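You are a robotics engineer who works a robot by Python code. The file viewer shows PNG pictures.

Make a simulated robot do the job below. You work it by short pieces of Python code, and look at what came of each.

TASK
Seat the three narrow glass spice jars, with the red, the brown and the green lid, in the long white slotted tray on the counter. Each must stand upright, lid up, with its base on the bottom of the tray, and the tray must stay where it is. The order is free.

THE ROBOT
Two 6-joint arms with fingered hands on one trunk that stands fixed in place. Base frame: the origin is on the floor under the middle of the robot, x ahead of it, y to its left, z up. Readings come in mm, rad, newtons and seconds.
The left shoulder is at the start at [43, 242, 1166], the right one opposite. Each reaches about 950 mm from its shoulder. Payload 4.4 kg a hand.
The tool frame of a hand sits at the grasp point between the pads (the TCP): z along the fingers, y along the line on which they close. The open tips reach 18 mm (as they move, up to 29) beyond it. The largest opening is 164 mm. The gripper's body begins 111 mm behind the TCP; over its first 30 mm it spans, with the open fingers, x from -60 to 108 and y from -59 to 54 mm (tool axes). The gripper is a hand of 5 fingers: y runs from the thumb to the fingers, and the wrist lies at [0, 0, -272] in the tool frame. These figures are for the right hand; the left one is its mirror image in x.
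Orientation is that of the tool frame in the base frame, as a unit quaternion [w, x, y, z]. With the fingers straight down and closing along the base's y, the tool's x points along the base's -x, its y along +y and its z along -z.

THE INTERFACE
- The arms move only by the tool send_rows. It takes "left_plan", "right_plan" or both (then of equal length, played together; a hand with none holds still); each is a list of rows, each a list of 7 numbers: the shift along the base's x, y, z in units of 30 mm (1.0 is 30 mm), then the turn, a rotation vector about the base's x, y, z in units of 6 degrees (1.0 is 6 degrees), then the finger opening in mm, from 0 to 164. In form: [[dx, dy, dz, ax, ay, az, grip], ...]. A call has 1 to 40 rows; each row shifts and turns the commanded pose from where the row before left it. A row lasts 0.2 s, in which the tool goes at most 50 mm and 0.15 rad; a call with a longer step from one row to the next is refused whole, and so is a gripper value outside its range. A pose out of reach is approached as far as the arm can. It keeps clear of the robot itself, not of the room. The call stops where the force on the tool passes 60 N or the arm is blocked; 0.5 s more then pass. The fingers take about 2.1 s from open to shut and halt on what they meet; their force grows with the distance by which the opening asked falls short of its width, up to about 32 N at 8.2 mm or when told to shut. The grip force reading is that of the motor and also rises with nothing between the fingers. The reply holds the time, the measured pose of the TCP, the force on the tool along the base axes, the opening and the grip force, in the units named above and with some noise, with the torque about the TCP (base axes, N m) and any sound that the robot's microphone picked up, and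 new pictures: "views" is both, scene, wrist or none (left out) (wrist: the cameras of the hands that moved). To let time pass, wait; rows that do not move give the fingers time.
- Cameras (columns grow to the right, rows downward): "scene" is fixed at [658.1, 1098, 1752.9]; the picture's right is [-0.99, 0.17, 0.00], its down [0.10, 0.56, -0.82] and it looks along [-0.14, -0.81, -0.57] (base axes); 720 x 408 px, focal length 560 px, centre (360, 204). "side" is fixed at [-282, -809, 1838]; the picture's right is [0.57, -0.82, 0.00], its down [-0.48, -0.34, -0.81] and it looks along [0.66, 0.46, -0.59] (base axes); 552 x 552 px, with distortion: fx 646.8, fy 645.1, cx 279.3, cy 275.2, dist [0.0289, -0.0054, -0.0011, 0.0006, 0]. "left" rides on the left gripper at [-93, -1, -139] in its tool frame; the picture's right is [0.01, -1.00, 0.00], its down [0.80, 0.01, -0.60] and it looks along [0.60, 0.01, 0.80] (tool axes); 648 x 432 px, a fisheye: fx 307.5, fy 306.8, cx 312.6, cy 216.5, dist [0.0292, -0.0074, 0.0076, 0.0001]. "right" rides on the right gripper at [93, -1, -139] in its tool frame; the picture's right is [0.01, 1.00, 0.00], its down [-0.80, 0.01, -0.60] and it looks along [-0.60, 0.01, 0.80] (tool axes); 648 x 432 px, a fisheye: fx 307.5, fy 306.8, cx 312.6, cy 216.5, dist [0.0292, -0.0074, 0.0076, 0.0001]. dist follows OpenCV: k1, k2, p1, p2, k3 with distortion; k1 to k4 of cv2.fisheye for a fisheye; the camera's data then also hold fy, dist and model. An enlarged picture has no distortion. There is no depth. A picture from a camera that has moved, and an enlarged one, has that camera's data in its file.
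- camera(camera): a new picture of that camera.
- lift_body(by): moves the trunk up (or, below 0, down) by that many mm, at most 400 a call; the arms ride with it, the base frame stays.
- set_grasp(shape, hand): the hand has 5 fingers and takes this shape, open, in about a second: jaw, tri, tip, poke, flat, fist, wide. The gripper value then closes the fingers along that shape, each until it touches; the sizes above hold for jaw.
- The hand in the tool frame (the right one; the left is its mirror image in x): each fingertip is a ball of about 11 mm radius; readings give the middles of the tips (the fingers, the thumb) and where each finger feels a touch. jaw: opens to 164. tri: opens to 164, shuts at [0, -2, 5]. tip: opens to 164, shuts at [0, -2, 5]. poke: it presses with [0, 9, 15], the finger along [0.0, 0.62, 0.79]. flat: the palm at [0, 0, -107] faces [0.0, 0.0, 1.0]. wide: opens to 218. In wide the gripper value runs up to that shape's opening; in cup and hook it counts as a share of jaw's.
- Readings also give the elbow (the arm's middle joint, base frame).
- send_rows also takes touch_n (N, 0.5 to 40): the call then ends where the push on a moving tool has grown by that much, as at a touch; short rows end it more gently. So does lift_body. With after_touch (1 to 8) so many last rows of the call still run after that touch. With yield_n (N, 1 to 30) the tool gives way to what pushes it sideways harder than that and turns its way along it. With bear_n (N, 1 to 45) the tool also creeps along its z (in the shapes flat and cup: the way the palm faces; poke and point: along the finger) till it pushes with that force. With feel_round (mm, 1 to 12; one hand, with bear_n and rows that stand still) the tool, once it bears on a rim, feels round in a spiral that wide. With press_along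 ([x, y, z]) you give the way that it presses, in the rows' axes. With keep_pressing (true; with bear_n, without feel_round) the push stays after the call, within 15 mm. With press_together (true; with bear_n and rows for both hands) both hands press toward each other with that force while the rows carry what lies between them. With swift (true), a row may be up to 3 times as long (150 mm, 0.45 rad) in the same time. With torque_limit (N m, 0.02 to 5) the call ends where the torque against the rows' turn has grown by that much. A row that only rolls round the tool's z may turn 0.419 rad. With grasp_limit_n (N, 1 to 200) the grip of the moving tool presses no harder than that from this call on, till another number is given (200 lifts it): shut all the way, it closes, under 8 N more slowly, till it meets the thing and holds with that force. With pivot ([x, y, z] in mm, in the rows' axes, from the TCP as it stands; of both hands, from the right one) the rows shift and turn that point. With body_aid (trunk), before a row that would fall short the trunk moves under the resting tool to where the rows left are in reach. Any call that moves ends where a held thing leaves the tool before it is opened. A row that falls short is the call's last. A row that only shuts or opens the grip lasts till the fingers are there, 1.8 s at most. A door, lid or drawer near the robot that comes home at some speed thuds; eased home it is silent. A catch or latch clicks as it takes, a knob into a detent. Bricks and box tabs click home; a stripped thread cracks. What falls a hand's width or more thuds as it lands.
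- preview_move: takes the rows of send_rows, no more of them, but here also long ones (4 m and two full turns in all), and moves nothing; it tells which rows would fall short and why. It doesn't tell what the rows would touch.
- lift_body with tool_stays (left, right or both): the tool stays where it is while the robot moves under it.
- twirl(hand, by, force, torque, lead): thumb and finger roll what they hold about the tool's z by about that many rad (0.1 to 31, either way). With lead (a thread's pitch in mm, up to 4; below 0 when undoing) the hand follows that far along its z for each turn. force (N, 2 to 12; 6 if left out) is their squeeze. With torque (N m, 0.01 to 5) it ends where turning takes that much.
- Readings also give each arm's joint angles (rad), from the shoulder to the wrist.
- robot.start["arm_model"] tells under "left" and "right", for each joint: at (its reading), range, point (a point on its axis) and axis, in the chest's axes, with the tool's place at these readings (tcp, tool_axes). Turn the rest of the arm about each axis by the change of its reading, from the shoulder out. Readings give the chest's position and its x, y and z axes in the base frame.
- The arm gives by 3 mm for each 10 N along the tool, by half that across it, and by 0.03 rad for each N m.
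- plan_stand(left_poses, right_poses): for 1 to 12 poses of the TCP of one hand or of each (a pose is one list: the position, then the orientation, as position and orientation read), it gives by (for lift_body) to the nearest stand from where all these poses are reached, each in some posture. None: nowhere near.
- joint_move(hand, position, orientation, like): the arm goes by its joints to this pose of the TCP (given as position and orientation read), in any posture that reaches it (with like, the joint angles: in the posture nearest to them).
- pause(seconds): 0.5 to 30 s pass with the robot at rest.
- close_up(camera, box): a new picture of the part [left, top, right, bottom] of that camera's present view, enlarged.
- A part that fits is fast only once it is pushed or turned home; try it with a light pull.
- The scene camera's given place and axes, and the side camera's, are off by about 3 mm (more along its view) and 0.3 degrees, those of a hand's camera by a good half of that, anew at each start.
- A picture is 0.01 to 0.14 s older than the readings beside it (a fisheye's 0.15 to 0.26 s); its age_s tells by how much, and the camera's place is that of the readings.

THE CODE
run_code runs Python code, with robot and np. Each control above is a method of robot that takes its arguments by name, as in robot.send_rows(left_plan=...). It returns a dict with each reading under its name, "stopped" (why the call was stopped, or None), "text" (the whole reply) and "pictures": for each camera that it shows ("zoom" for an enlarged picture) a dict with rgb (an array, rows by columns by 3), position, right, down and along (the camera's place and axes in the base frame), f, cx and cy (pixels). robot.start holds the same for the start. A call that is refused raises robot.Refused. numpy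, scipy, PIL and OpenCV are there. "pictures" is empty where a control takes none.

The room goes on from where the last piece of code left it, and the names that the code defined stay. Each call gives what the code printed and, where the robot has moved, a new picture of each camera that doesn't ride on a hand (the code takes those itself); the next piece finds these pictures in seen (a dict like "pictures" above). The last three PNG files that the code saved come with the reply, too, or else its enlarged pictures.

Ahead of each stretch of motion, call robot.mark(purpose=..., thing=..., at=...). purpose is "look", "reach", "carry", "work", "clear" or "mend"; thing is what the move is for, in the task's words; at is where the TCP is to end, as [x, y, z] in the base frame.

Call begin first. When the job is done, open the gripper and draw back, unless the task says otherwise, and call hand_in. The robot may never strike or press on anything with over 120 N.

Request:
begin()

```text
The code runs in /workdir/runs/start0.
time_s: 0.0
left_position: [297.8, 337.1, 1065.2]
left_orientation: [-0.002, 0.0, 1.0, 0.001]
left_contact_force: [-0.2, 0.6, 0.5]
left_moment: [0.01, -0.02, -0.03]
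left_grip_width: 163.9
left_gripper_force: 0.0
left_shape: jaw
left_fingertips: [[-42.7, 93.1, 6.1], [-13.5, 93.2, 5.3], [14.6, 93.4, 5.9], [43.7, 92.5, 6.5], [-0.2, -97.3, 3.1]]
left_joint angles: [0.508, 1.957, 0.0, 2.351, -0.979, 1.613, -0.712]
left_elbow: [64.4, 565.2, 1311.1]
right_position: [351.3, -339.7, 1067.3]
right_orientation: [0.0, 0.0, 1.0, 0.001]
right_contact_force: [0.4, -0.6, -1.0]
right_moment: [-0.02, -0.02, -0.01]
right_grip_width: 163.9
right_gripper_force: 0.1
right_shape: jaw
right_fingertips: [[43.2, 92.8, 7.8], [13.2, 92.9, 7.5], [-13.8, 93.0, 7.0], [-43.4, 92.7, 7.3], [0.1, -96.3, 4.3]]
right_joint angles: [0.106, 2.548, 0.0, 2.175, -0.665, 1.126, 1.962]
right_elbow: [57.2, -439.7, 1458.3]
trunk travel left (down, up): [-417.0, 325.0]
chest position: [17.3, 0.5, 1163.6]
chest axes: [[0.9987, -0.0002, -0.0511], [0.0002, 1.0, -0.0006], [0.0511, 0.0006, 0.9987]]
at 0 s; pictures: scene, side
```

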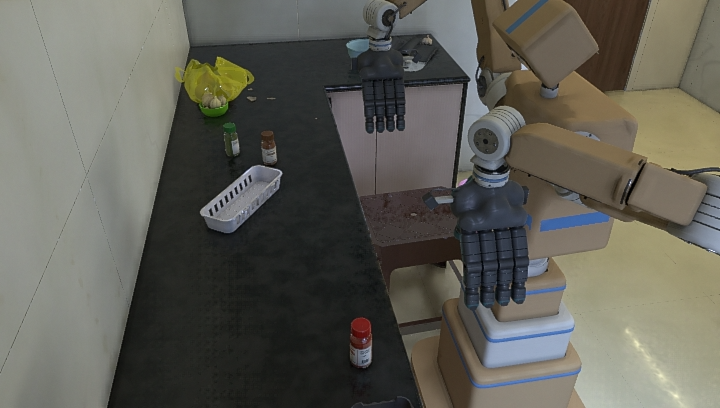

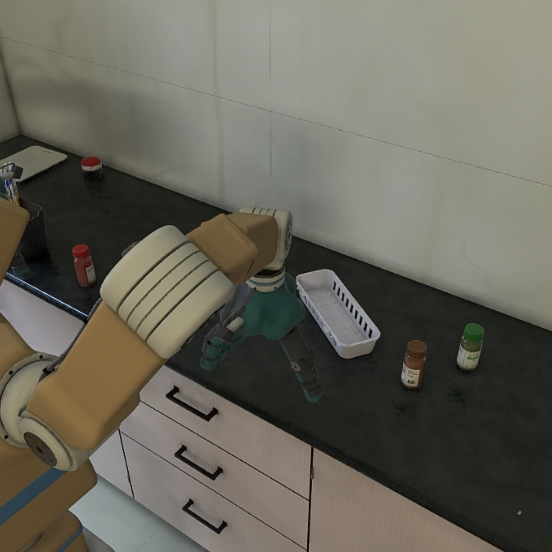

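```python
from PIL import Image
import cv2
print(robot.start.keys())
for k,v in robot.start['pictures'].items():
    print(k,{a:(b if a!='rgb' else b.shape) for a,b in v.items()})
print(robot.start['arm_model'])
Z={}
def zoom(cam,box,name):
    r=robot.close_up(camera=cam,box=box)
    p=r['pictures']['zoom']
    Image.fromarray(p['rgb']).save(name+'.png')
    Z[name]=p
    print(name,{a:(b if a!='rgb' else b.shape) for a,b in p.items()})
    return p
zoom('scene',[180,110,310,245],'s1')
zoom('side',[280,255,500,405],'d1')
zoom('scene',[320,300,400,380],'s2')
```

```text
dict_keys(['stopped', 'text', 'time_s', 'left_position', 'left_orientation', 'left_contact_force', 'left_moment', 'left_grip_width', 'left_gripper_force', 'left_shape', 'left_fingertips', 'left_joint angles', 'left_elbow', 'right_position', 'right_orientation', 'right_contact_force', 'right_moment', 'right_grip_width', 'right_gripper_force', 'right_shape', 'right_fingertips', 'right_joint angles', 'right_elbow', 'trunk travel left (down, up)', 'chest position', 'chest axes', 'pictures', 'arm_model'])
scene {'position': array([ 658.1, 1098. , 1752.9]), 'right': array([-0.9854,  0.1701,  0.    ]), 'down': array([ 0.0964,  0.5587, -0.8237]), 'along': array([-0.1401, -0.8117, -0.567 ]), 'f': 560.5, 'cx': 360.0, 'cy': 204.0, 'age_s': 0.015, 'rgb': (408, 720, 3)}
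right {'position': array([ 257.5, -340.1, 1205.9]), 'right': array([-0.0119,  0.9999,  0.0011]), 'down': array([0.7996, 0.0088, 0.6005]), 'along': array([ 0.6005,  0.008 , -0.7996]), 'f': 307.5, 'cx': 312.6, 'cy': 216.5, 'fy': 306.8, 'dist': array([ 0.0292, -0.0074,  0.0076,  0.0001]), 'model': 'fisheye', 'age_s': 0.195, 'rgb': (432, 648, 3)}
left {'position': array([ 390.6,  336.7, 1202.6]), 'right': array([-1.330e-02, -9.999e-01, -8.000e-04]), 'down': array([-0.7976,  0.0101,  0.6031]), 'along': array([-0.6031,  0.0086, -0.7976]), 'f': 307.5, 'cx': 312.6, 'cy': 216.5, 'fy': 306.8, 'dist': array([ 0.0292, -0.0074,  0.0076,  0.0001]), 'model': 'fisheye', 'age_s': 0.229, 'rgb': (432, 648, 3)}
side {'position': array([-282., -809., 1838.]), 'right': array([ 0.5731, -0.8195,  0.    ]), 'down': array([-0.4831, -0.3378, -0.8078]), 'along': array([ 0.662 ,  0.4629, -0.5895]), 'f': 646.8, 'cx': 279.3, 'cy': 275.2, 'fy': 645.1, 'dist': array([ 0.0289, -0.0054, -0.0011,  0.0006,  0.    ]), 'model': 'radial', 'age_s': 0.019, 'rgb': (552, 552, 3)}
{'left': {'at': [0.50754, 1.95686, 0.0, 2.35148, -0.97983, 1.61338, -0.71227], 'range': [[-1.15192, 2.96706], [-0.40143, 2.56563], [0.0, 0.0], [0.03491, 2.51327], [-2.86234, 2.86234], [-2.00713, 2.00713], [-3.00197, 3.00197]], 'point': [[15.8, 169.7, 1.1], [26.2, 240.9, 3.7], [21.6, 339.5, 42.6], [37.8, 565.1, 147.7], [123.7, 503.3, 173.7], [268.0, 335.4, 190.1], [270.8, 335.6, 135.2]], 'axis': [[0.0011, -0.9552, -0.2961], [0.8723, -0.1439, 0.4674], [0.0, 0.0, 0.0], [0.4871, 0.3399, -0.8045], [-0.65, 0.7563, -0.0741], [0.7557, 0.6536, 0.0411], [-0.0518, -0.0029, 0.9987]], 'slides': [False, False, False, False, False, False, False], 'tcp': [282.1, 336.2, -81.5], 'tool_axes': [[-0.9987, 0.0, -0.0518], [-0.0002, 1.0, 0.0029], [0.0518, 0.0029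, -0.9987]]}, 'right': {'at': [0.10629, 2.54801, 0.0, 2.17503, -0.66532, 1.12609, 1.96105], 'range': [[-1.15192, 2.96706], [-0.40143, 2.56563], [0.0, 0.0], [0.03491, 2.51327], [-2.86234, 2.86234], [-2.00713, 2.00713], [-3.00197, 3.00197]], 'point': [[15.9, -171.2, 0.9], [18.1, -243.1, 0.9], [10.8, -302.6, 88.4], [24.2, -440.5, 295.9], [129.4, -418.2, 278.7], [319.7, -341.7, 193.8], [322.8, -341.6, 138.9]], 'axis': [[-0.001, -0.9555, 0.2949], [-0.994, -0.0313, -0.1049], [0.0, 0.0, 0.0], [-0.0847, 0.8273, 0.5554], [0.8574, 0.3445, -0.3824], [-0.38, 0.9248, -0.019], [0.0555, 0.0024, -0.9985]], 'slides': [False, False, False, False, False, False, False], 'tcp': [334.8, -341.1, -77.7], 'tool_axes': [[-0.9985, 0.0, -0.0555], [-0.0002, 1.0, 0.0023], [0.0555, 0.0024, -0.9985]]}}
s1 {'position': array([ 658.1, 1098. , 1752.9]), 'right': array([-0.9854,  0.1701,  0.    ]), 'down': array([ 0.0964,  0.5587, -0.8237]), 'along': array([-0.1401, -0.8117, -0.567 ]), 'f': 1693.9, 'cx': 707.6, 'cy': 284.1, 'age_s': 0.015, 'rgb': (408, 720, 3)}
d1 {'position': array([-282., -809., 1838.]), 'right': array([ 0.5731, -0.8195,  0.    ]), 'down': array([-0.4831, -0.3378, -0.8078]), 'along': array([ 0.662 ,  0.4629, -0.5895]), 'f': 1628.6, 'cx': -1.7, 'cy': 137.6, 'age_s': 0.019, 'rgb': (552, 552, 3)}
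s2 {'position': array([ 658.1, 1098. , 1752.9]), 'right': array([-0.9854,  0.1701,  0.    ]), 'down': array([ 0.0964,  0.5587, -0.8237]), 'along': array([-0.1401, -0.8117, -0.567 ]), 'f': 2858.5, 'cx': 360.0, 'cy': -489.6, 'age_s': 0.015, 'rgb': (408, 720, 3)}
at 0 s; pictures: s1.png, d1.png, s2.png
```

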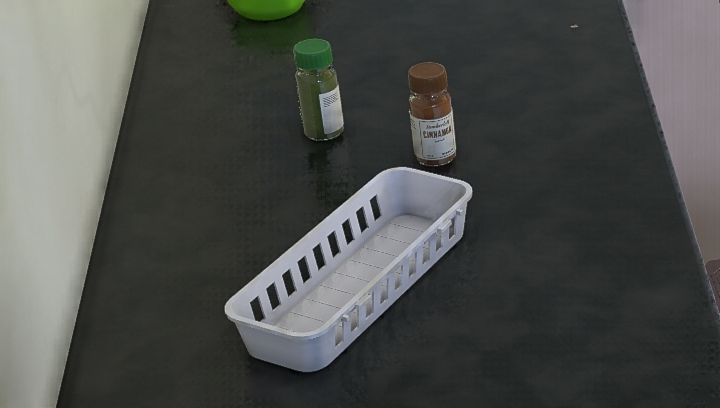

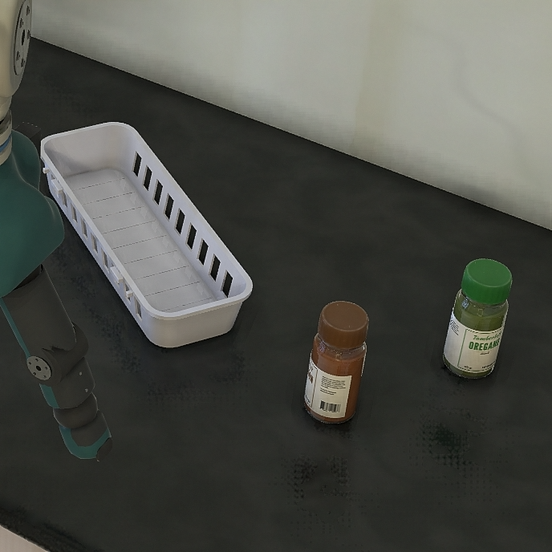

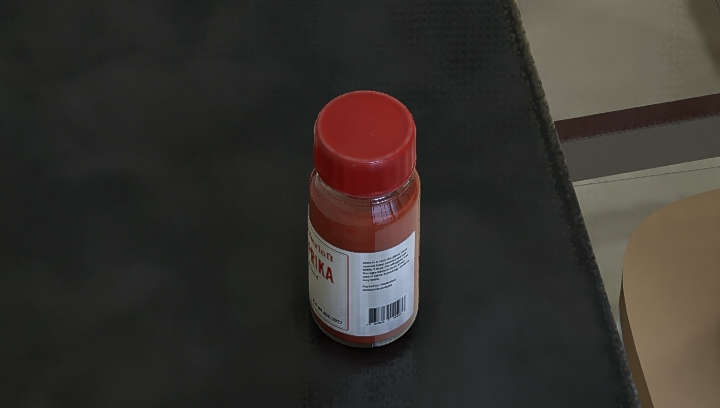

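```python
zoom('side',[40,220,130,310],'d2')
zoom('side',[0,120,200,320],'d3')
zoom('side',[285,260,390,365],'d4')
```

```text
d2 {'position': array([-282., -809., 1838.]), 'right': array([ 0.5731, -0.8195,  0.    ]), 'down': array([-0.4831, -0.3378, -0.8078]), 'along': array([ 0.662 ,  0.4629, -0.5895]), 'f': 3962.9, 'cx': 1463.4, 'cy': 338.1, 'age_s': 0.019, 'rgb': (552, 552, 3)}
d3 {'position': array([-282., -809., 1838.]), 'right': array([ 0.5731, -0.8195,  0.    ]), 'down': array([-0.4831, -0.3378, -0.8078]), 'along': array([ 0.662 ,  0.4629, -0.5895]), 'f': 1784.5, 'cx': 768.7, 'cy': 428.1, 'age_s': 0.019, 'rgb': (552, 552, 3)}
d4 {'position': array([-282., -809., 1838.]), 'right': array([ 0.5731, -0.8195,  0.    ]), 'down': array([-0.4831, -0.3378, -0.8078]), 'along': array([ 0.662 ,  0.4629, -0.5895]), 'f': 3391.6, 'cx': -28.8, 'cy': 79.9, 'age_s': 0.019, 'rgb': (552, 552, 3)}
at 0 s; pictures: d2.png, d3.png, d4.png
```

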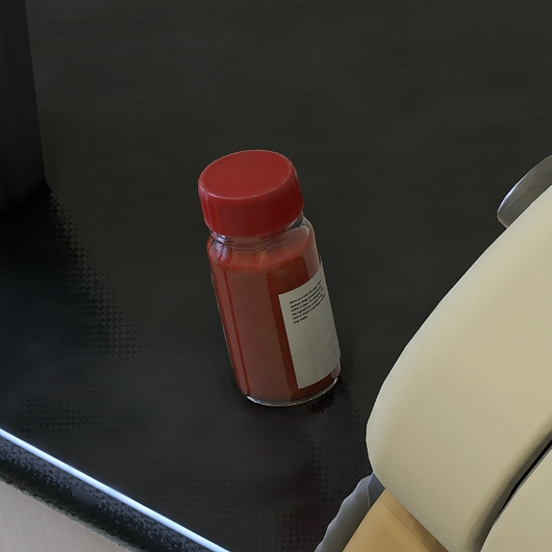

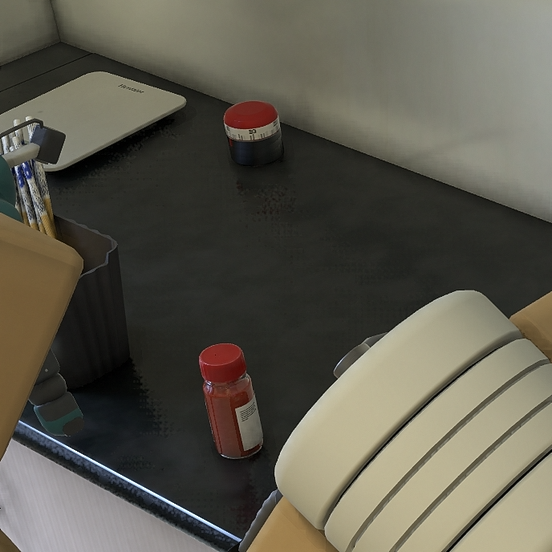

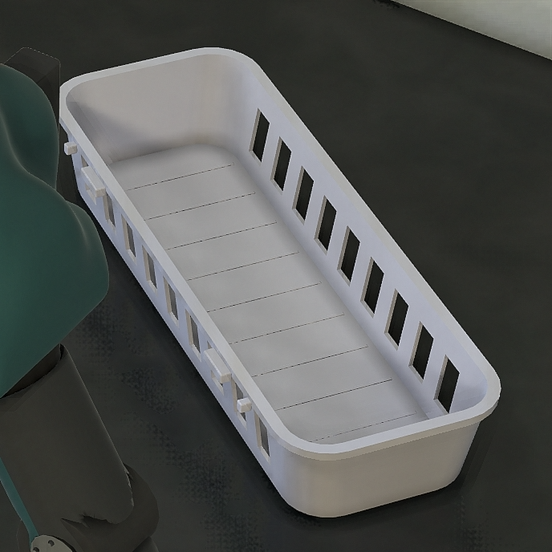

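```python
zoom('side',[390,305,500,415],'d5')
zoom('scene',[192,160,292,240],'s3')
zoom('scene',[200,115,300,175],'s4')
```

```text
d5 {'position': array([-282., -809., 1838.]), 'right': array([ 0.5731, -0.8195,  0.    ]), 'down': array([-0.4831, -0.3378, -0.8078]), 'along': array([ 0.662 ,  0.4629, -0.5895]), 'f': 3244.0, 'cx': -552.5, 'cy': -149.9, 'age_s': 0.019, 'rgb': (552, 552, 3)}
s3 {'position': array([ 658.1, 1098. , 1752.9]), 'right': array([-0.9854,  0.1701,  0.    ]), 'down': array([ 0.0964,  0.5587, -0.8237]), 'along': array([-0.1401, -0.8117, -0.567 ]), 'f': 2858.5, 'cx': 961.8, 'cy': 224.4, 'age_s': 0.015, 'rgb': (408, 720, 3)}
s4 {'position': array([ 658.1, 1098. , 1752.9]), 'right': array([-0.9854,  0.1701,  0.    ]), 'down': array([ 0.0964,  0.5587, -0.8237]), 'along': array([-0.1401, -0.8117, -0.567 ]), 'f': 3811.3, 'cx': 1108.0, 'cy': 605.2, 'age_s': 0.015, 'rgb': (408, 720, 3)}
at 0 s; pictures: d5.png, s3.png, s4.png
```

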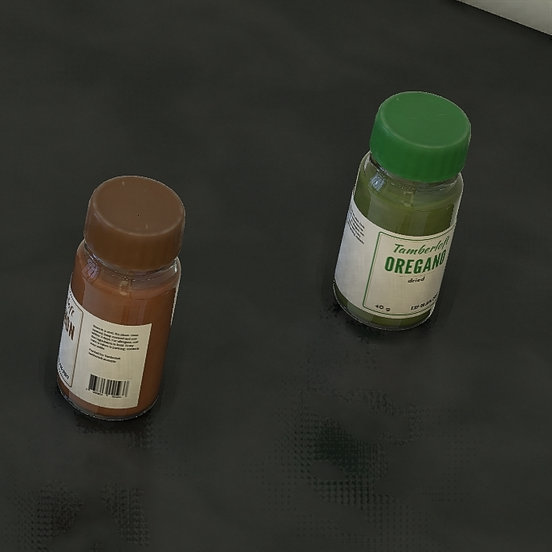

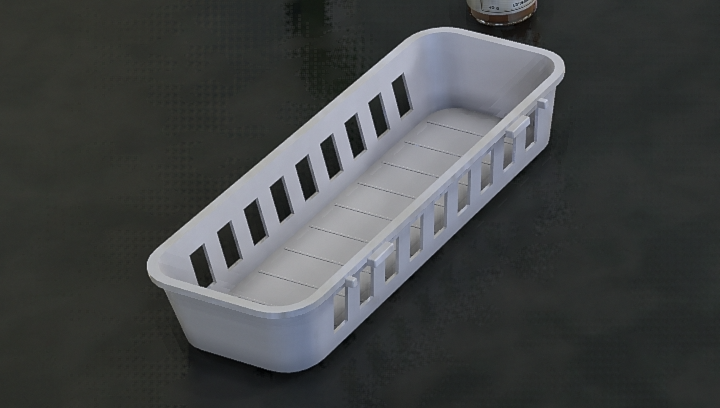

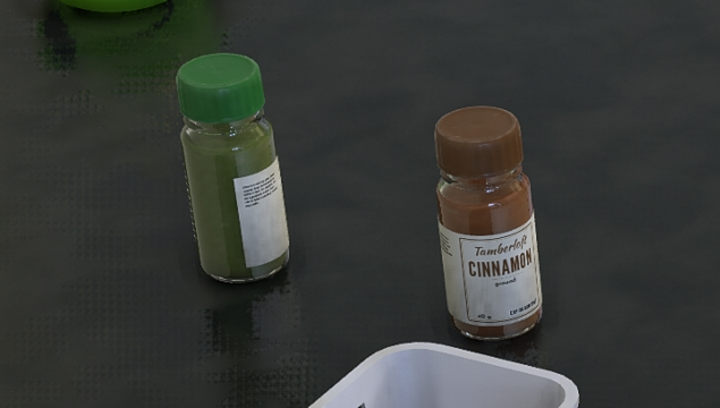

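```python
for c in ['left','right']:
    Image.fromarray(robot.start['pictures'][c]['rgb']).save(c+'0.png')
```

```text
at 0 s; pictures: left0.png, right0.png
```

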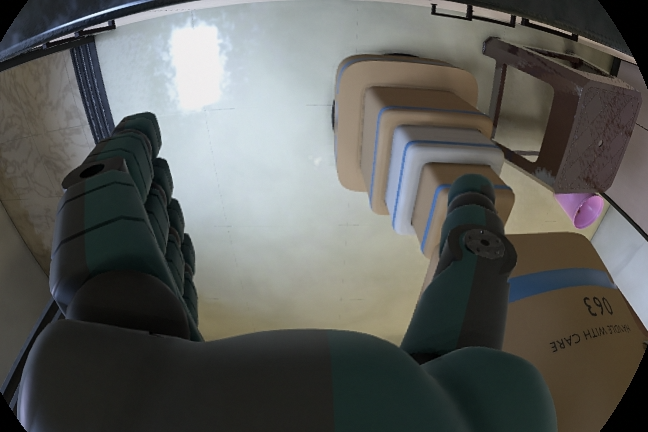

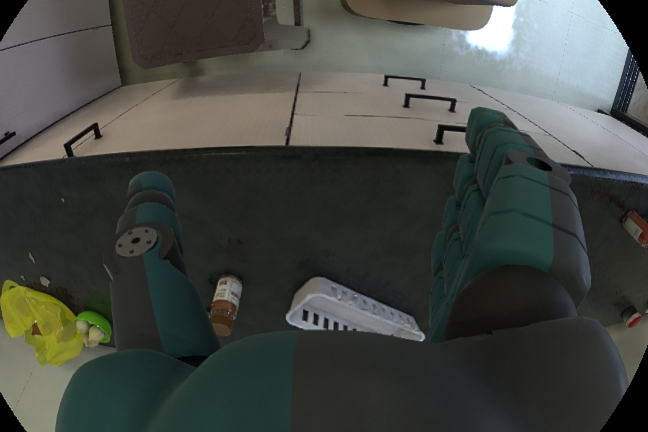

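```python
def ray(p,u,v):
    if p.get('model')=='fisheye':
        K=np.array([[p['f'],0,p['cx']],[0,p['fy'],p['cy']],[0,0,1]])
        x,y=cv2.fisheye.undistortPoints(np.array([[[u,v]]],float),K,np.array(p['dist']))[0,0]
    elif p.get('model')=='radial':
        K=np.array([[p['f'],0,p['cx']],[0,p['fy'],p['cy']],[0,0,1]])
        x,y=cv2.undistortPoints(np.array([[[u,v]]],float),K,np.array(p['dist']))[0,0]
    else:
        x,y=(u-p['cx'])/p['f'],(v-p['cy'])/p['f']
    d=x*p['right']+y*p['down']+p['along']
    return np.array(p['position'],float),d/np.linalg.norm(d)
def tri(*obs):
    A=np.zeros((3,3));b=np.zeros(3);R=[]
    for n,u,v in obs:
        o,d=ray(Z[n],u,v);M=np.eye(3)-np.outer(d,d);A+=M;b+=M@o;R.append((o,M))
    X=np.linalg.solve(A,b)
    return X.round(1),[round(float(np.linalg.norm(M@(X-o))),1) for o,M in R]
def onz(n,u,v,z):
    o,d=ray(Z[n],u,v);return (o+d*(z-o[2])/d[2]).round(1)
def proj(p,X):
    X=np.atleast_2d(np.array(X,float))-p['position']
    c=np.stack([X@p['right'],X@p['down'],X@p['along']],1)
    if p.get('model')=='fisheye':
        r=np.hypot(c[:,0],c[:,1]);th=np.arctan2(r,c[:,2]);k=p['dist']
        td=th*(1+k[0]*th**2+k[1]*th**4+k[2]*th**6+k[3]*th**8)
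        return np.stack([p['cx']+p['f']*td*c[:,0]/r,p['cy']+p['fy']*td*c[:,1]/r],1)
    if p.get('model')=='radial':
        K=np.array([[p['f'],0,p['cx']],[0,p['fy'],p['cy']],[0,0,1]])
        return cv2.projectPoints(c,np.zeros(3),np.zeros(3),K,np.array(p['dist']))[0][:,0]
    return np.stack([p['cx']+p['f']*c[:,0]/c[:,2],p['cy']+p['f']*c[:,1]/c[:,2]],1)
print('red',tri(('s2',365,125),('d2',247,175)))
print('brown',tri(('s4',477,125),('d5',136,207)))
print('green',tri(('s4',218,71),('d5',424,120)))
print('pegs',tri(('s3',352,281),('d4',69,147)),tri(('s3',543,103),('d4',243,403)))
def up(n,box,s,out):
    im=Image.fromarray(Z[n]['rgb']).crop(box);im=im.resize((im.width*s,im.height*s),Image.LANCZOS);im.save(out)
```

```text
red (array([526.6, 353.1, 950.4]), [1.1, 1.1])
brown (array([ 676.3, -479.3,  949.4]), [1.0, 1.0])
green (array([ 793.6, -554.6,  949.6]), [0.7, 0.7])
pegs (array([ 763.3, -134. ,  893.3]), [1.1, 1.1]) (array([ 657.7, -291.4,  893. ]), [0.9, 0.9])
at 0 s; pictures: none, as the robot has not moved
```

```python
from scipy.optimize import least_squares
def circ(c,r,z,n=90):
    a=np.linspace(0,2*np.pi,n);return np.stack([c[0]+r*np.cos(a),c[1]+r*np.sin(a),np.full(n,z)],1)
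def overlay(p,curves,out,s=2,box=None):
    im=cv2.resize(np.ascontiguousarray(p['rgb']),None,fx=s,fy=s,interpolation=cv2.INTER_CUBIC)
    for c in curves:
        uv=(proj(p,c)+0.5)*s-0.5
        cv2.polylines(im,[(uv*16).round().astype(np.int32)],False,(0,255,255),1,cv2.LINE_AA,4)
    if box: im=im[box[1]*s:box[3]*s,box[0]*s:box[2]*s]
    Image.fromarray(im).save(out)
J={'red':(526.6,353.1),'brown':(676.3,-479.3),'green':(793.6,-554.6)}
# base-front points
for nm,n,u,v in [('red','s2',364,348),('red','d2',291,406),('brown','d5',106,421),('green','d5',383,331),('brown','s4',499,340),('green','s4',244,283)]:
    o,d=ray(Z[n],u,v);c=np.array(J[nm]);
    for r in (19,21):
        t=(np.linalg.norm(c-o[:2])-r)/np.linalg.norm(d[:2]);print(nm,n,r,(o+d*t).round(1),end=' ')
    print()
for n in ['s2','d5','s4']:
    cs=[]
    for c in J.values(): cs+=[circ(c,19,950),circ(c,20,932),circ(c,22,920),circ(c,22,850)]
    overlay(Z[n],cs,'o_'+n+'.png')
```

```text
red s2 19 [531.1 371.6 846.4] red s2 21 [531.5 373.6 848.8] 
red d2 19 [512.9 339.5 847.5] red d2 21 [511.7 337.8 848.9] 
brown d5 19 [ 658.9 -487.2  845. ] brown d5 21 [ 657.  -487.9  847. ] 
green d5 19 [ 775.8 -561.9  845.2] green d5 21 [ 773.9 -562.4  847. ] 
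brown s4 19 [ 677.  -460.3  848.1] brown s4 21 [ 677.  -458.3  849.2] 
green s4 19 [ 794.8 -535.4  847.7] green s4 21 [ 794.7 -533.4  848.8]
at 0 s; pictures: o_s2.png, o_d5.png, o_s4.png
```

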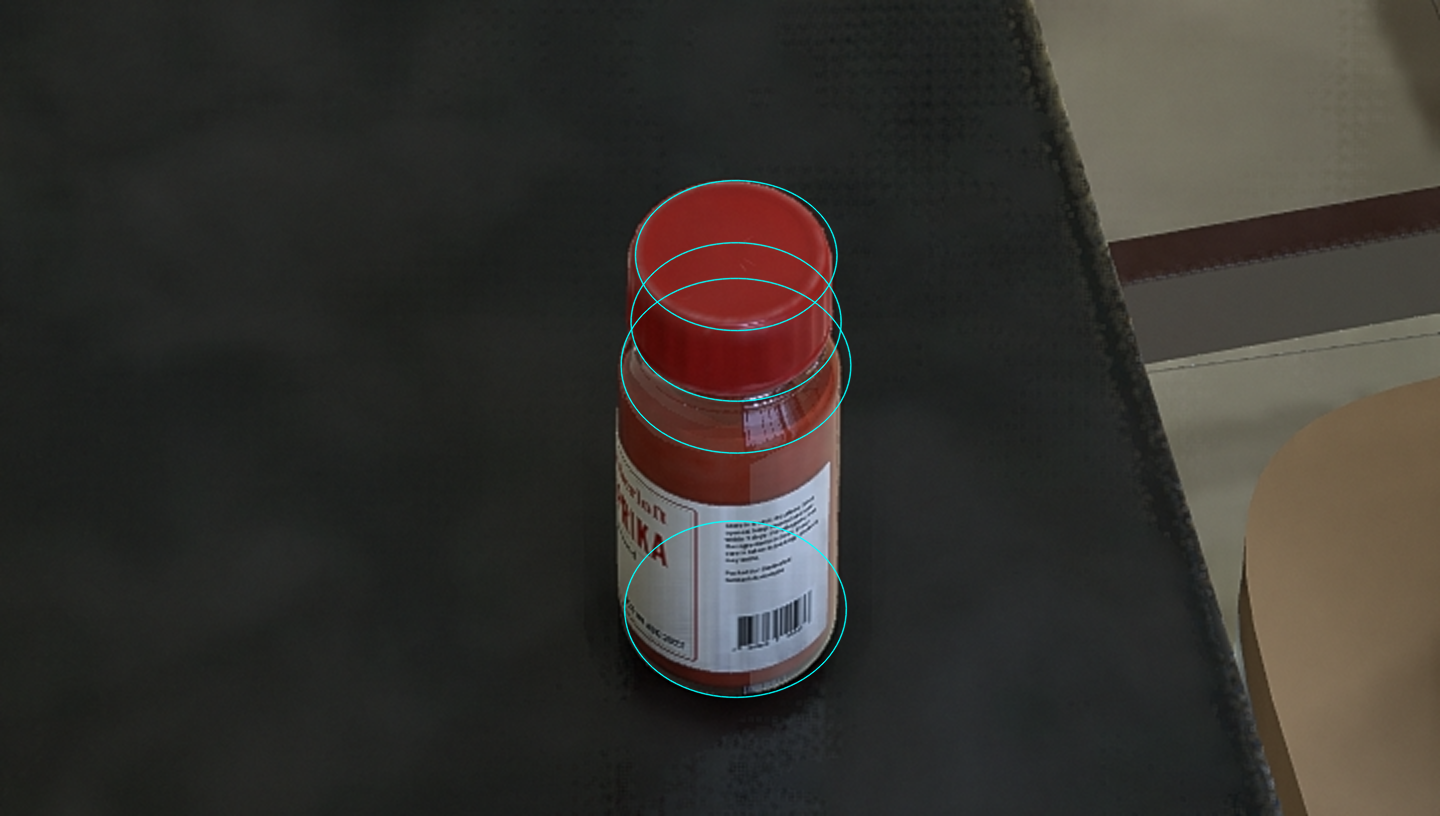

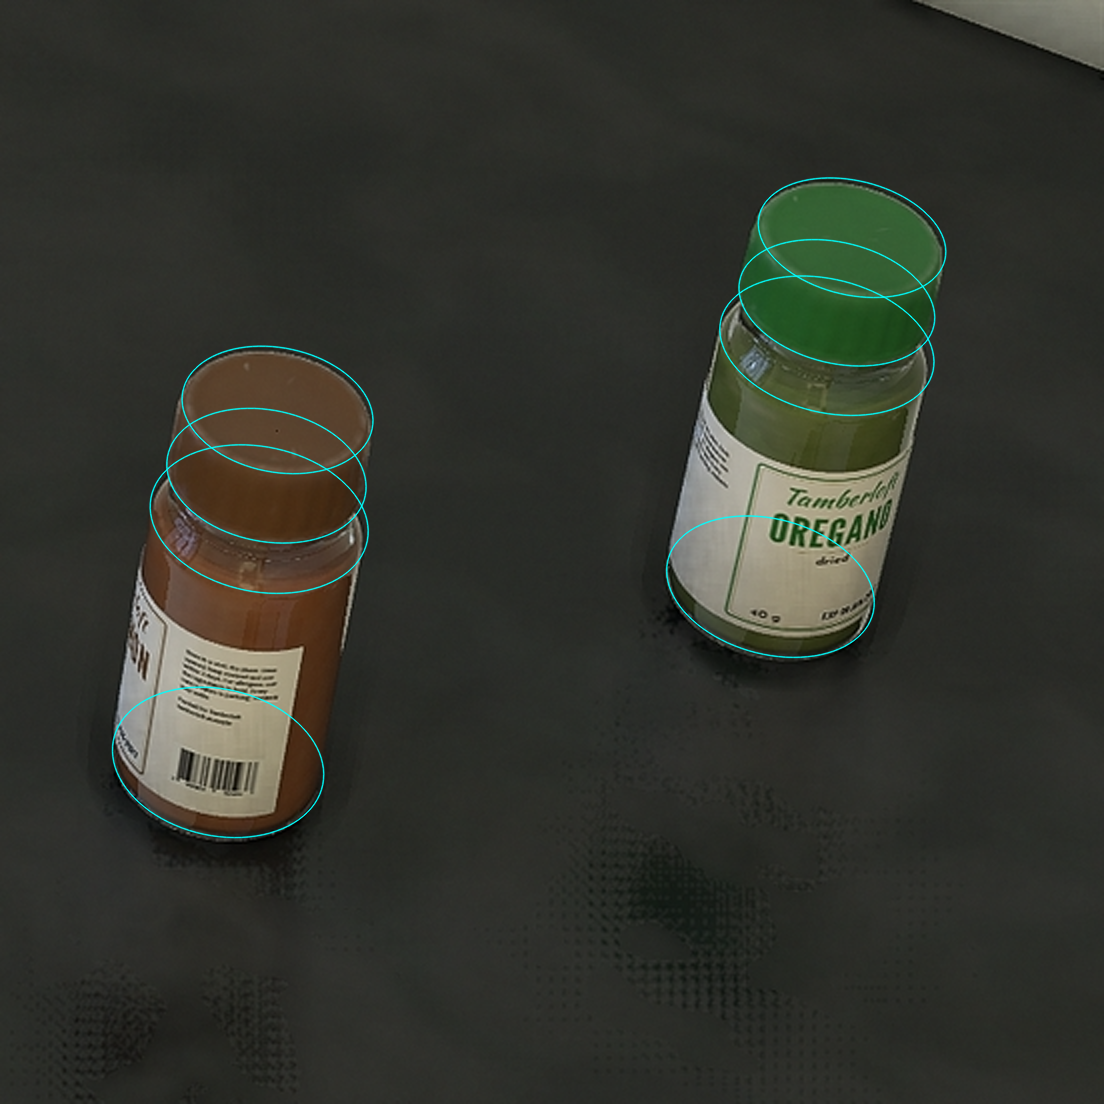

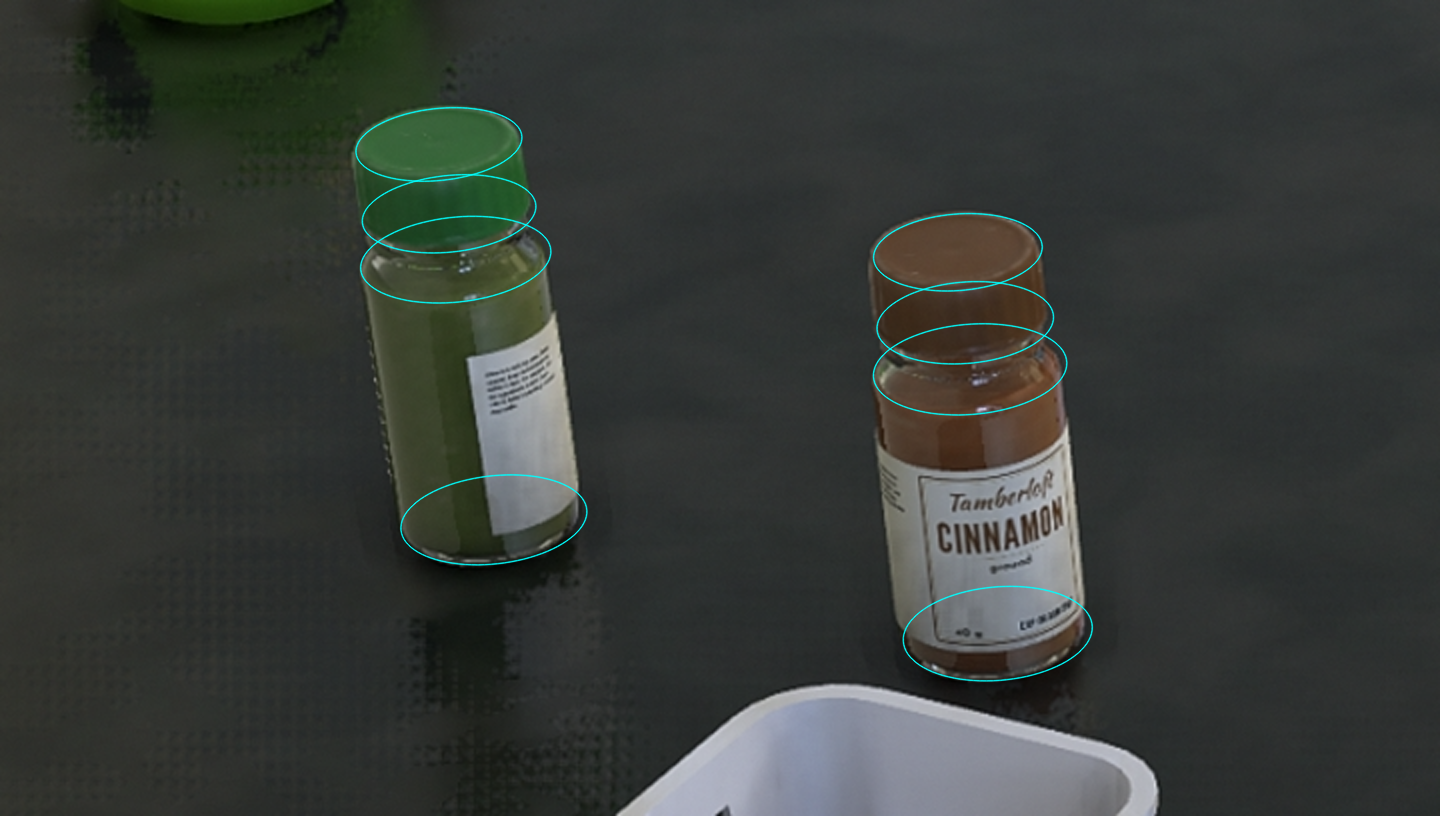

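```python
def sd(P,c,a,L,W,r):
    u=np.array([np.cos(a),np.sin(a)]);v=np.array([-u[1],u[0]])
    q=np.abs(np.stack([(P-c)@u,(P-c)@v],1))-np.array([L/2-r,W/2-r])
    return np.linalg.norm(np.maximum(q,0),axis=1)+np.minimum(q.max(1),0)-r
def rr(c,a,L,W,r,z):
    u=np.array([np.cos(a),np.sin(a)]);v=np.array([-u[1],u[0]]);P=[]
    for k,(sx,sy) in enumerate([(1,1),(-1,1),(-1,-1),(1,-1)]):
        for t in np.linspace(k*np.pi/2,(k+1)*np.pi/2,10):
            P.append(np.array(c)+u*(sx*(L/2-r)+r*np.cos(t))+v*(sy*(W/2-r)+r*np.sin(t)))
    P.append(P[0]);P=np.array(P)
    Q=np.concatenate([np.linspace(P[i],P[i+1],6) for i in range(len(P)-1)])
    return np.c_[Q,np.full(len(Q),z)]
rim={'s3':[(147,263),(160,246),(250,172),(330,105),(410,37),(440,27),(500,38),(550,51),(564,66),(158,278),(220,299),(280,312),(320,299),(440,187),(550,84)],
     'd4':[(60,92),(78,77),(140,61),(210,47),(250,59),(330,157),(420,273),(495,372),(499,395),(470,419),(400,436),(330,454),(285,440),(200,320),(100,168)]}
def res(x):
    out=[]
    for n,pts in rim.items():
        P=np.array([onz(n,u,v,x[6])[:2] if False else (lambda o,d:(o+d*(x[6]-o[2])/d[2])[:2])(*ray(Z[n],u,v)) for u,v in pts])
        out+=list(sd(P,x[:2],*x[2:6]))
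    return out
s=least_squares(res,[750,-240,0.98,260,90,20,900]);print(s.x,np.round(s.fun,1))
T=s.x
for n in ['s3','d4']:
    overlay(Z[n],[rr(T[:2],*T[2:]),rr(T[:2],T[2],T[3]-24,T[4]-24,15,848)],'o_'+n+'.png')
```

```text
[ 755.12299077 -244.31267592    0.97488762  280.59811401  101.99008146
   23.28253614  897.03465558] [ 1.5  1.3  0.4  0.4  1.   0.7 -0.4 -0.8 -1.2 -0.6  0.  -0.2  0.3 -0.5
 -1.3  0.1 -0.1  0.5  0.1 -1.9 -0.9 -0.5 -0.9 -0.7  0.6 -0.3  1.1  1.1
  1.2  0.1]
at 0 s; pictures: o_s3.png, o_d4.png
```

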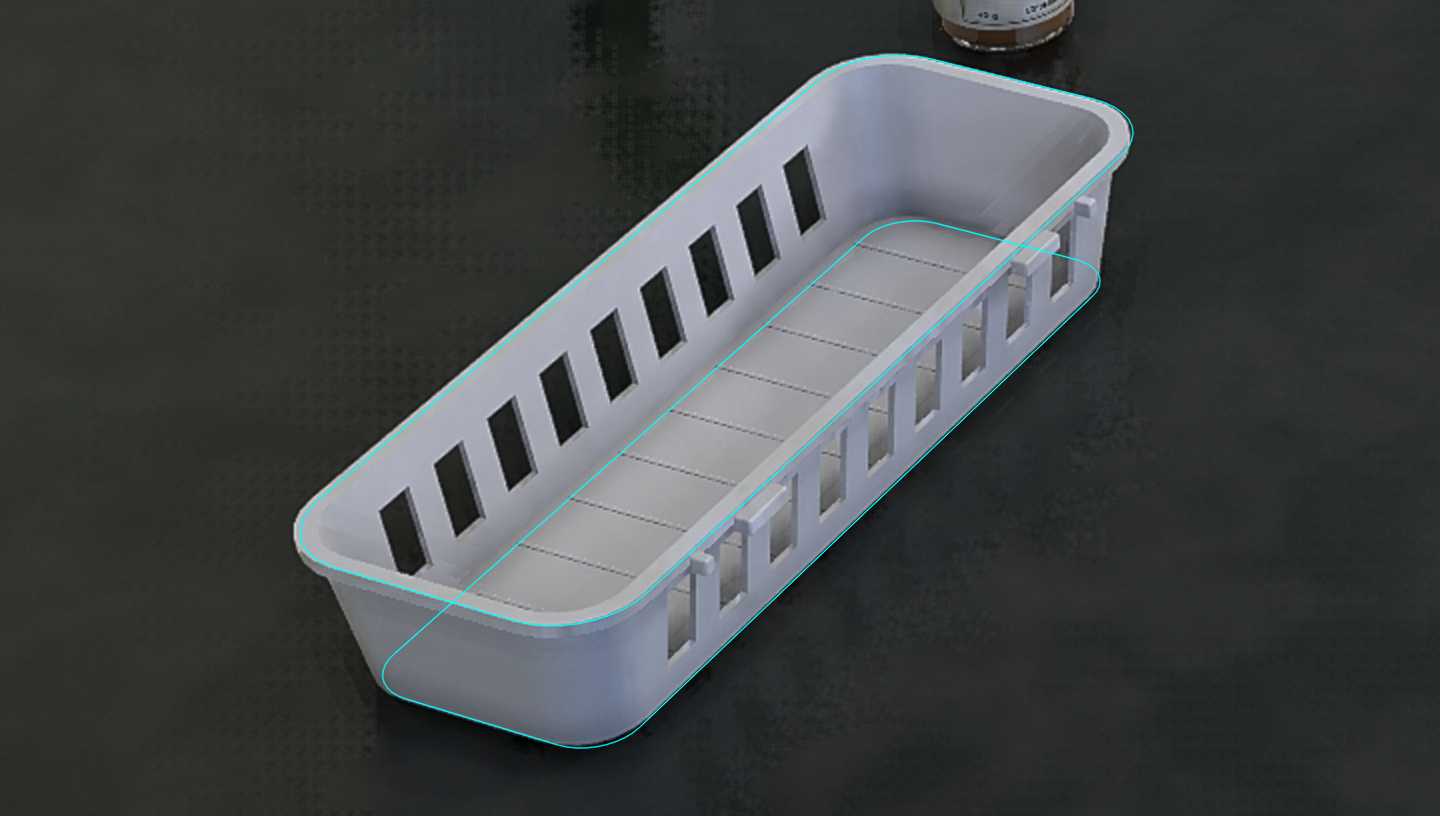

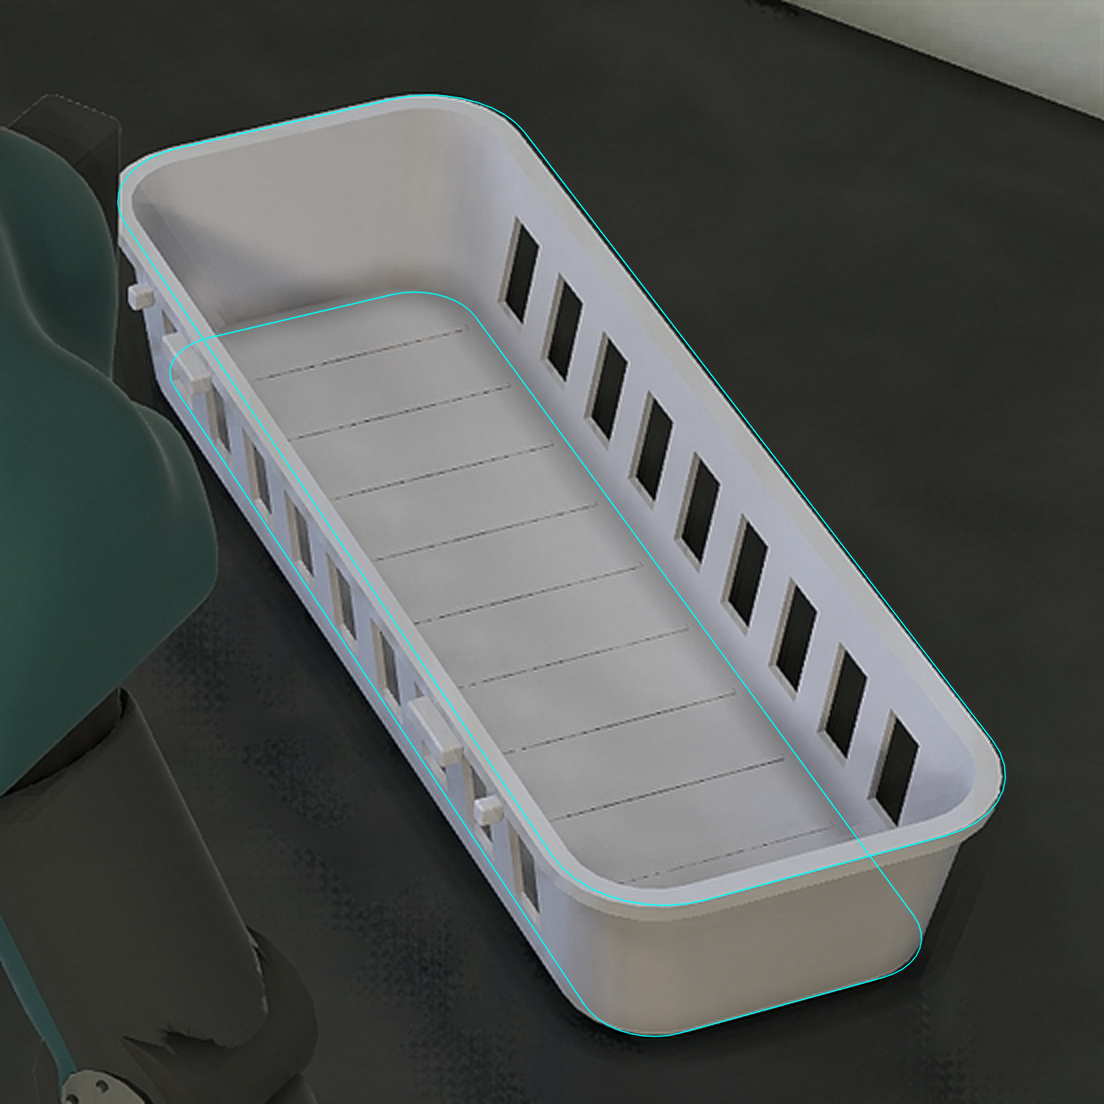

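```python
from scipy.spatial.transform import Rotation as Rot
def q2R(q): return Rot.from_quat([q[1],q[2],q[3],q[0]])
def R2q(R):
    x,y,z,w=R.as_quat();return [float(w),float(x),float(y),float(z)]
R0=q2R([0,0,1,0])
def ori(yaw,tilt,roll=0):
    # tool z leans by tilt toward heading yaw; roll about the tool z
    return Rot.from_euler('z',yaw,degrees=True)*Rot.from_euler('y',-tilt,degrees=True)*R0*Rot.from_euler('z',roll,degrees=True)
print(ori(0,30).as_matrix().round(2))
tu=np.array([np.cos(T[2]),np.sin(T[2])]);tc=T[:2].copy()
def pose(p,R): return [float(a) for a in p]+R2q(R)
for tilt in (0,15,30,45,60):
    r=robot.plan_stand(right_poses=[pose([793.6,-554.6,935],ori(-20,tilt))])
    l=robot.plan_stand(left_poses=[pose([*(tc+80*tu),935],ori(-30,tilt))])
    print(tilt,r['text'],'|',l['text'])
print(r)
```

```text
[[-0.87  0.    0.5 ]
 [ 0.    1.    0.  ]
 [-0.5   0.   -0.87]]
0 by: None | by: None
15 by: None | by: None
30 by: None | by: None
45 by: -100.0 | by: None
60 by: -200.0 | by: None
{'stopped': None, 'text': 'by: -200.0', 'by': -200.0, 'pictures': {}}
at 0 s; pictures: scene, side
```

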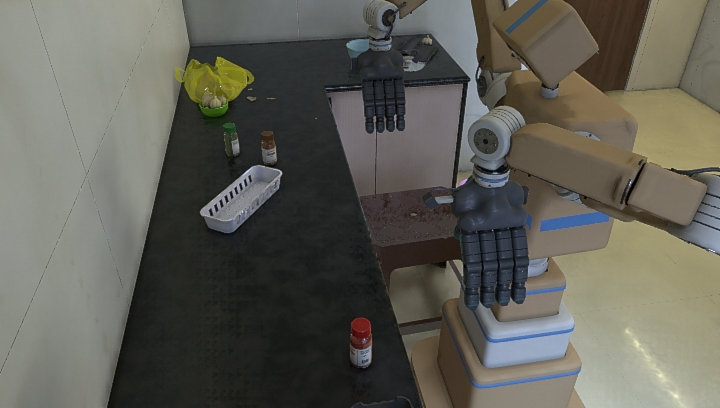

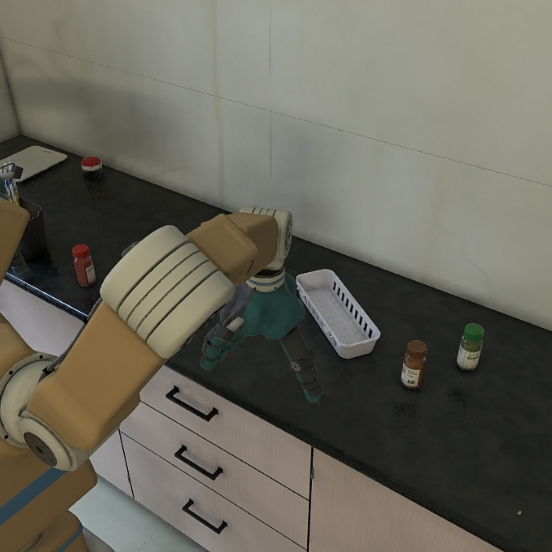

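```python
AM=robot.start['arm_model']
CP=np.array(robot.start['chest position']);CA=np.array(robot.start['chest axes']).T
def fk(h,q,cp=CP,ca=CA,full=False):
    m=AM[h];R=np.eye(3);t=np.zeros(3);pts=[]
    for i in range(7):
        p=np.array(m['point'][i]);pts.append(R@p+t)
        a=np.array(m['axis'][i],float)
        if np.linalg.norm(a)<.5: continue
        Ri=Rot.from_rotvec(a/np.linalg.norm(a)*(q[i]-m['at'][i])).as_matrix()
        t=t+R@(p-Ri@p);R=R@Ri
    P=ca@(R@np.array(m['tcp'])+t)+cp;O=ca@R@np.array(m['tool_axes']).T
    if full: return P,O,np.array(pts)@ca.T+cp
    return P,O
for h in ['left','right']:
    P,O,pts=fk(h,robot.start[h+'_joint angles'],full=True);print(P.round(1),O.round(3),pts.round(0))
    m=AM[h];print(np.linalg.norm(pts[3]-pts[1]),np.linalg.norm(pts[5]-pts[3]))
    for q4 in [0.035,0.2,0.4,0.6]:
        q=list(m['at']);q[3]=q4;pts=fk(h,q,full=True)[2];print(q4,np.linalg.norm(pts[5]-pts[1]))
idx=[0,1,3,4,5,6]
def ik(h,P,R,q0,cp=CP,ca=CA):
    rg=np.array(AM[h]['range'])[idx];Rm=R.as_matrix()
    def f(x):
        q=np.zeros(7);q[idx]=x;p,O=fk(h,q,cp,ca)
        return np.r_[p-P,300*Rot.from_matrix(O@Rm.T).as_rotvec()]
    s=least_squares(f,np.clip(np.array(q0)[idx],rg[:,0]+1e-3,rg[:,1]-1e-3),bounds=(rg[:,0],rg[:,1]),max_nfev=60)
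    q=np.zeros(7);q[idx]=s.x;return q,np.linalg.norm(s.fun)
for sl in (-80,0,80):
  for yaw in (-50,-35,-20):
    out=[]
    for tilt in (45,55,65,75,85):
        out.append(robot.plan_stand(left_poses=[pose([*(tc+sl*tu),935],ori(yaw,tilt))])['by'])
    print('L',sl,yaw,out)
for nm,p in [('red',J['red']),('green',J['green']),('brown',J['brown']),('s-80',tc-80*tu),('s0',tc),('s80',tc+80*tu)]:
    yaw=np.degrees(np.arctan2(p[1]+242,p[0]-43))
    print('R',nm,round(yaw),[robot.plan_stand(right_poses=[pose([*p,935],ori(yaw,tilt))])['by'] for tilt in (0,10,20,30,40,50,60,75,90)])
```

```text
[ 295.   336.4 1067.8] [[-1.    -0.     0.001]
 [-0.     1.     0.001]
 [-0.001  0.001 -1.   ]] [[  33.  170. 1164.]
 [  44.  241. 1166.]
 [  41.  340. 1205.]
 [  63.  566. 1309.]
 [ 150.  504. 1331.]
 [ 295.  336. 1340.]
 [ 295.  336. 1285.]]
354.9334777285373 327.9469274039613
0.035 681.0689087931264
0.2 682.8560330084166
0.4 678.8056147064027
0.6 667.9834628956951
[ 347.6 -340.7 1069. ] [[-1.     0.001  0.004]
 [ 0.001  1.     0.002]
 [-0.004  0.002 -1.   ]] [[  33. -171. 1164.]
 [  35. -243. 1164.]
 [  33. -302. 1252.]
 [  57. -440. 1458.]
 [ 161. -418. 1436.]
 [ 346. -341. 1341.]
 [ 347. -341. 1286.]]
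355.0053301531099 327.88554735578623
0.035 681.0743832036701
0.2 682.8550423508655
0.4 678.797119758001
0.6 667.9680474135886
L -80 -50 [None, None, None, None, None]
L -80 -35 [None, None, None, None, None]
L -80 -20 [None, None, None, None, None]
L 0 -50 [None, None, None, None, None]
L 0 -35 [None, None, None, None, None]
L 0 -20 [None, None, None, None, None]
L 80 -50 [None, -200.0, -200.0, -300.0, -300.0]
L 80 -35 [None, -200.0, -200.0, -300.0, None]
L 80 -20 [None, None, None, None, None]
R red 51 [None, None, None, None, None, None, None, None, None]
R green -23 [None, None, None, None, -100.0, -100.0, -200.0, -100.0, -100.0]
R brown -21 [None, 0.0, 0.0, 0.0, 0.0, 0.0, 0.0, 0.0, 0.0]
R s-80 -6 [None, 0.0, 0.0, 0.0, 0.0, 0.0, 0.0, 0.0, 0.0]
R s0 0 [None, None, 0.0, 0.0, 0.0, 0.0, 0.0, 0.0, 0.0]
R s80 5 [None, None, None, 0.0, -100.0, -100.0, 0.0, 0.0, 0.0]
at 0 s; pictures: scene, side
```

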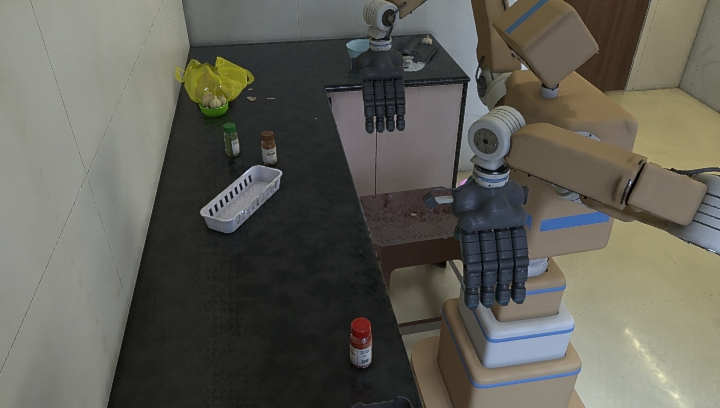

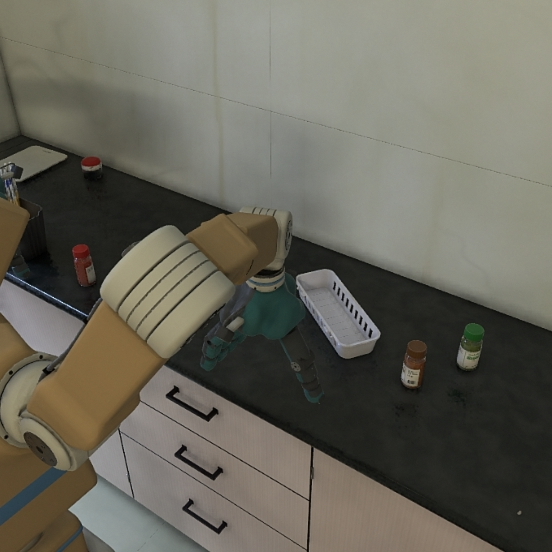

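```python
import time
t0=time.time()
def ps(h,poses):
    return robot.plan_stand(**{h+'_poses':poses})['by']
for sl in (80,92):
  for yaw in (-60,-50,-42,-35,-28):
    print('L',sl,yaw,[ps('left',[pose([*(tc+sl*tu),z],ori(yaw,tilt)) for z in (938,1000)]) for tilt in (45,50,55,60,65,70)])
print(time.time()-t0)
for yaw in (20,0,-20,-40):
    print('red L',yaw,[ps('left',[pose([*J['red'],938],ori(yaw,tilt))]) for tilt in (0,30,55,65)])
for nm,p in [('green',J['green']),('brown',J['brown']),('s-80',tc-80*tu),('s0',tc),('s80',tc+80*tu)]:
    yaw=np.degrees(np.arctan2(p[1]+242,p[0]-43))
    print('R180',nm,round(yaw),[ps('right',[pose([*p,z],ori(yaw,tilt,180)) for z in (938,1000)]) for tilt in (15,20,25,30,35,40,45,50,60)])
print(time.time()-t0)
```

```text
L 80 -60 [None, None, None, None, None, -200.0]
L 80 -50 [None, None, None, -200.0, -200.0, -200.0]
L 80 -42 [None, None, -100.0, -200.0, -200.0, -200.0]
L 80 -35 [None, None, -200.0, -200.0, -200.0, -300.0]
L 80 -28 [None, None, None, None, None, None]
L 92 -60 [None, None, None, None, None, -200.0]
L 92 -50 [None, None, None, -200.0, -200.0, -200.0]
L 92 -42 [None, None, -100.0, -200.0, -200.0, -200.0]
L 92 -35 [None, None, -100.0, -200.0, -200.0, -200.0]
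L 92 -28 [None, None, -200.0, None, None, None]
7.099050521850586
red L 20 [200.0, 100.0, 0.0, 0.0]
red L 0 [200.0, 0.0, 0.0, 0.0]
red L -20 [200.0, 0.0, 0.0, 0.0]
red L -40 [200.0, 0.0, 0.0, 0.0]
R180 green -23 [None, None, None, None, None, 0.0, -100.0, -100.0, -100.0]
R180 brown -21 [0.0, 0.0, 0.0, 0.0, 0.0, 0.0, 0.0, 0.0, 0.0]
R180 s-80 -6 [100.0, 0.0, 0.0, 0.0, 0.0, 0.0, 0.0, 0.0, 0.0]
R180 s0 0 [None, 0.0, 0.0, 0.0, 0.0, 0.0, 0.0, 0.0, 0.0]
R180 s80 5 [None, None, None, 0.0, 0.0, 0.0, -100.0, -100.0, 0.0]
14.292967796325684
at 0 s; pictures: scene, side
```

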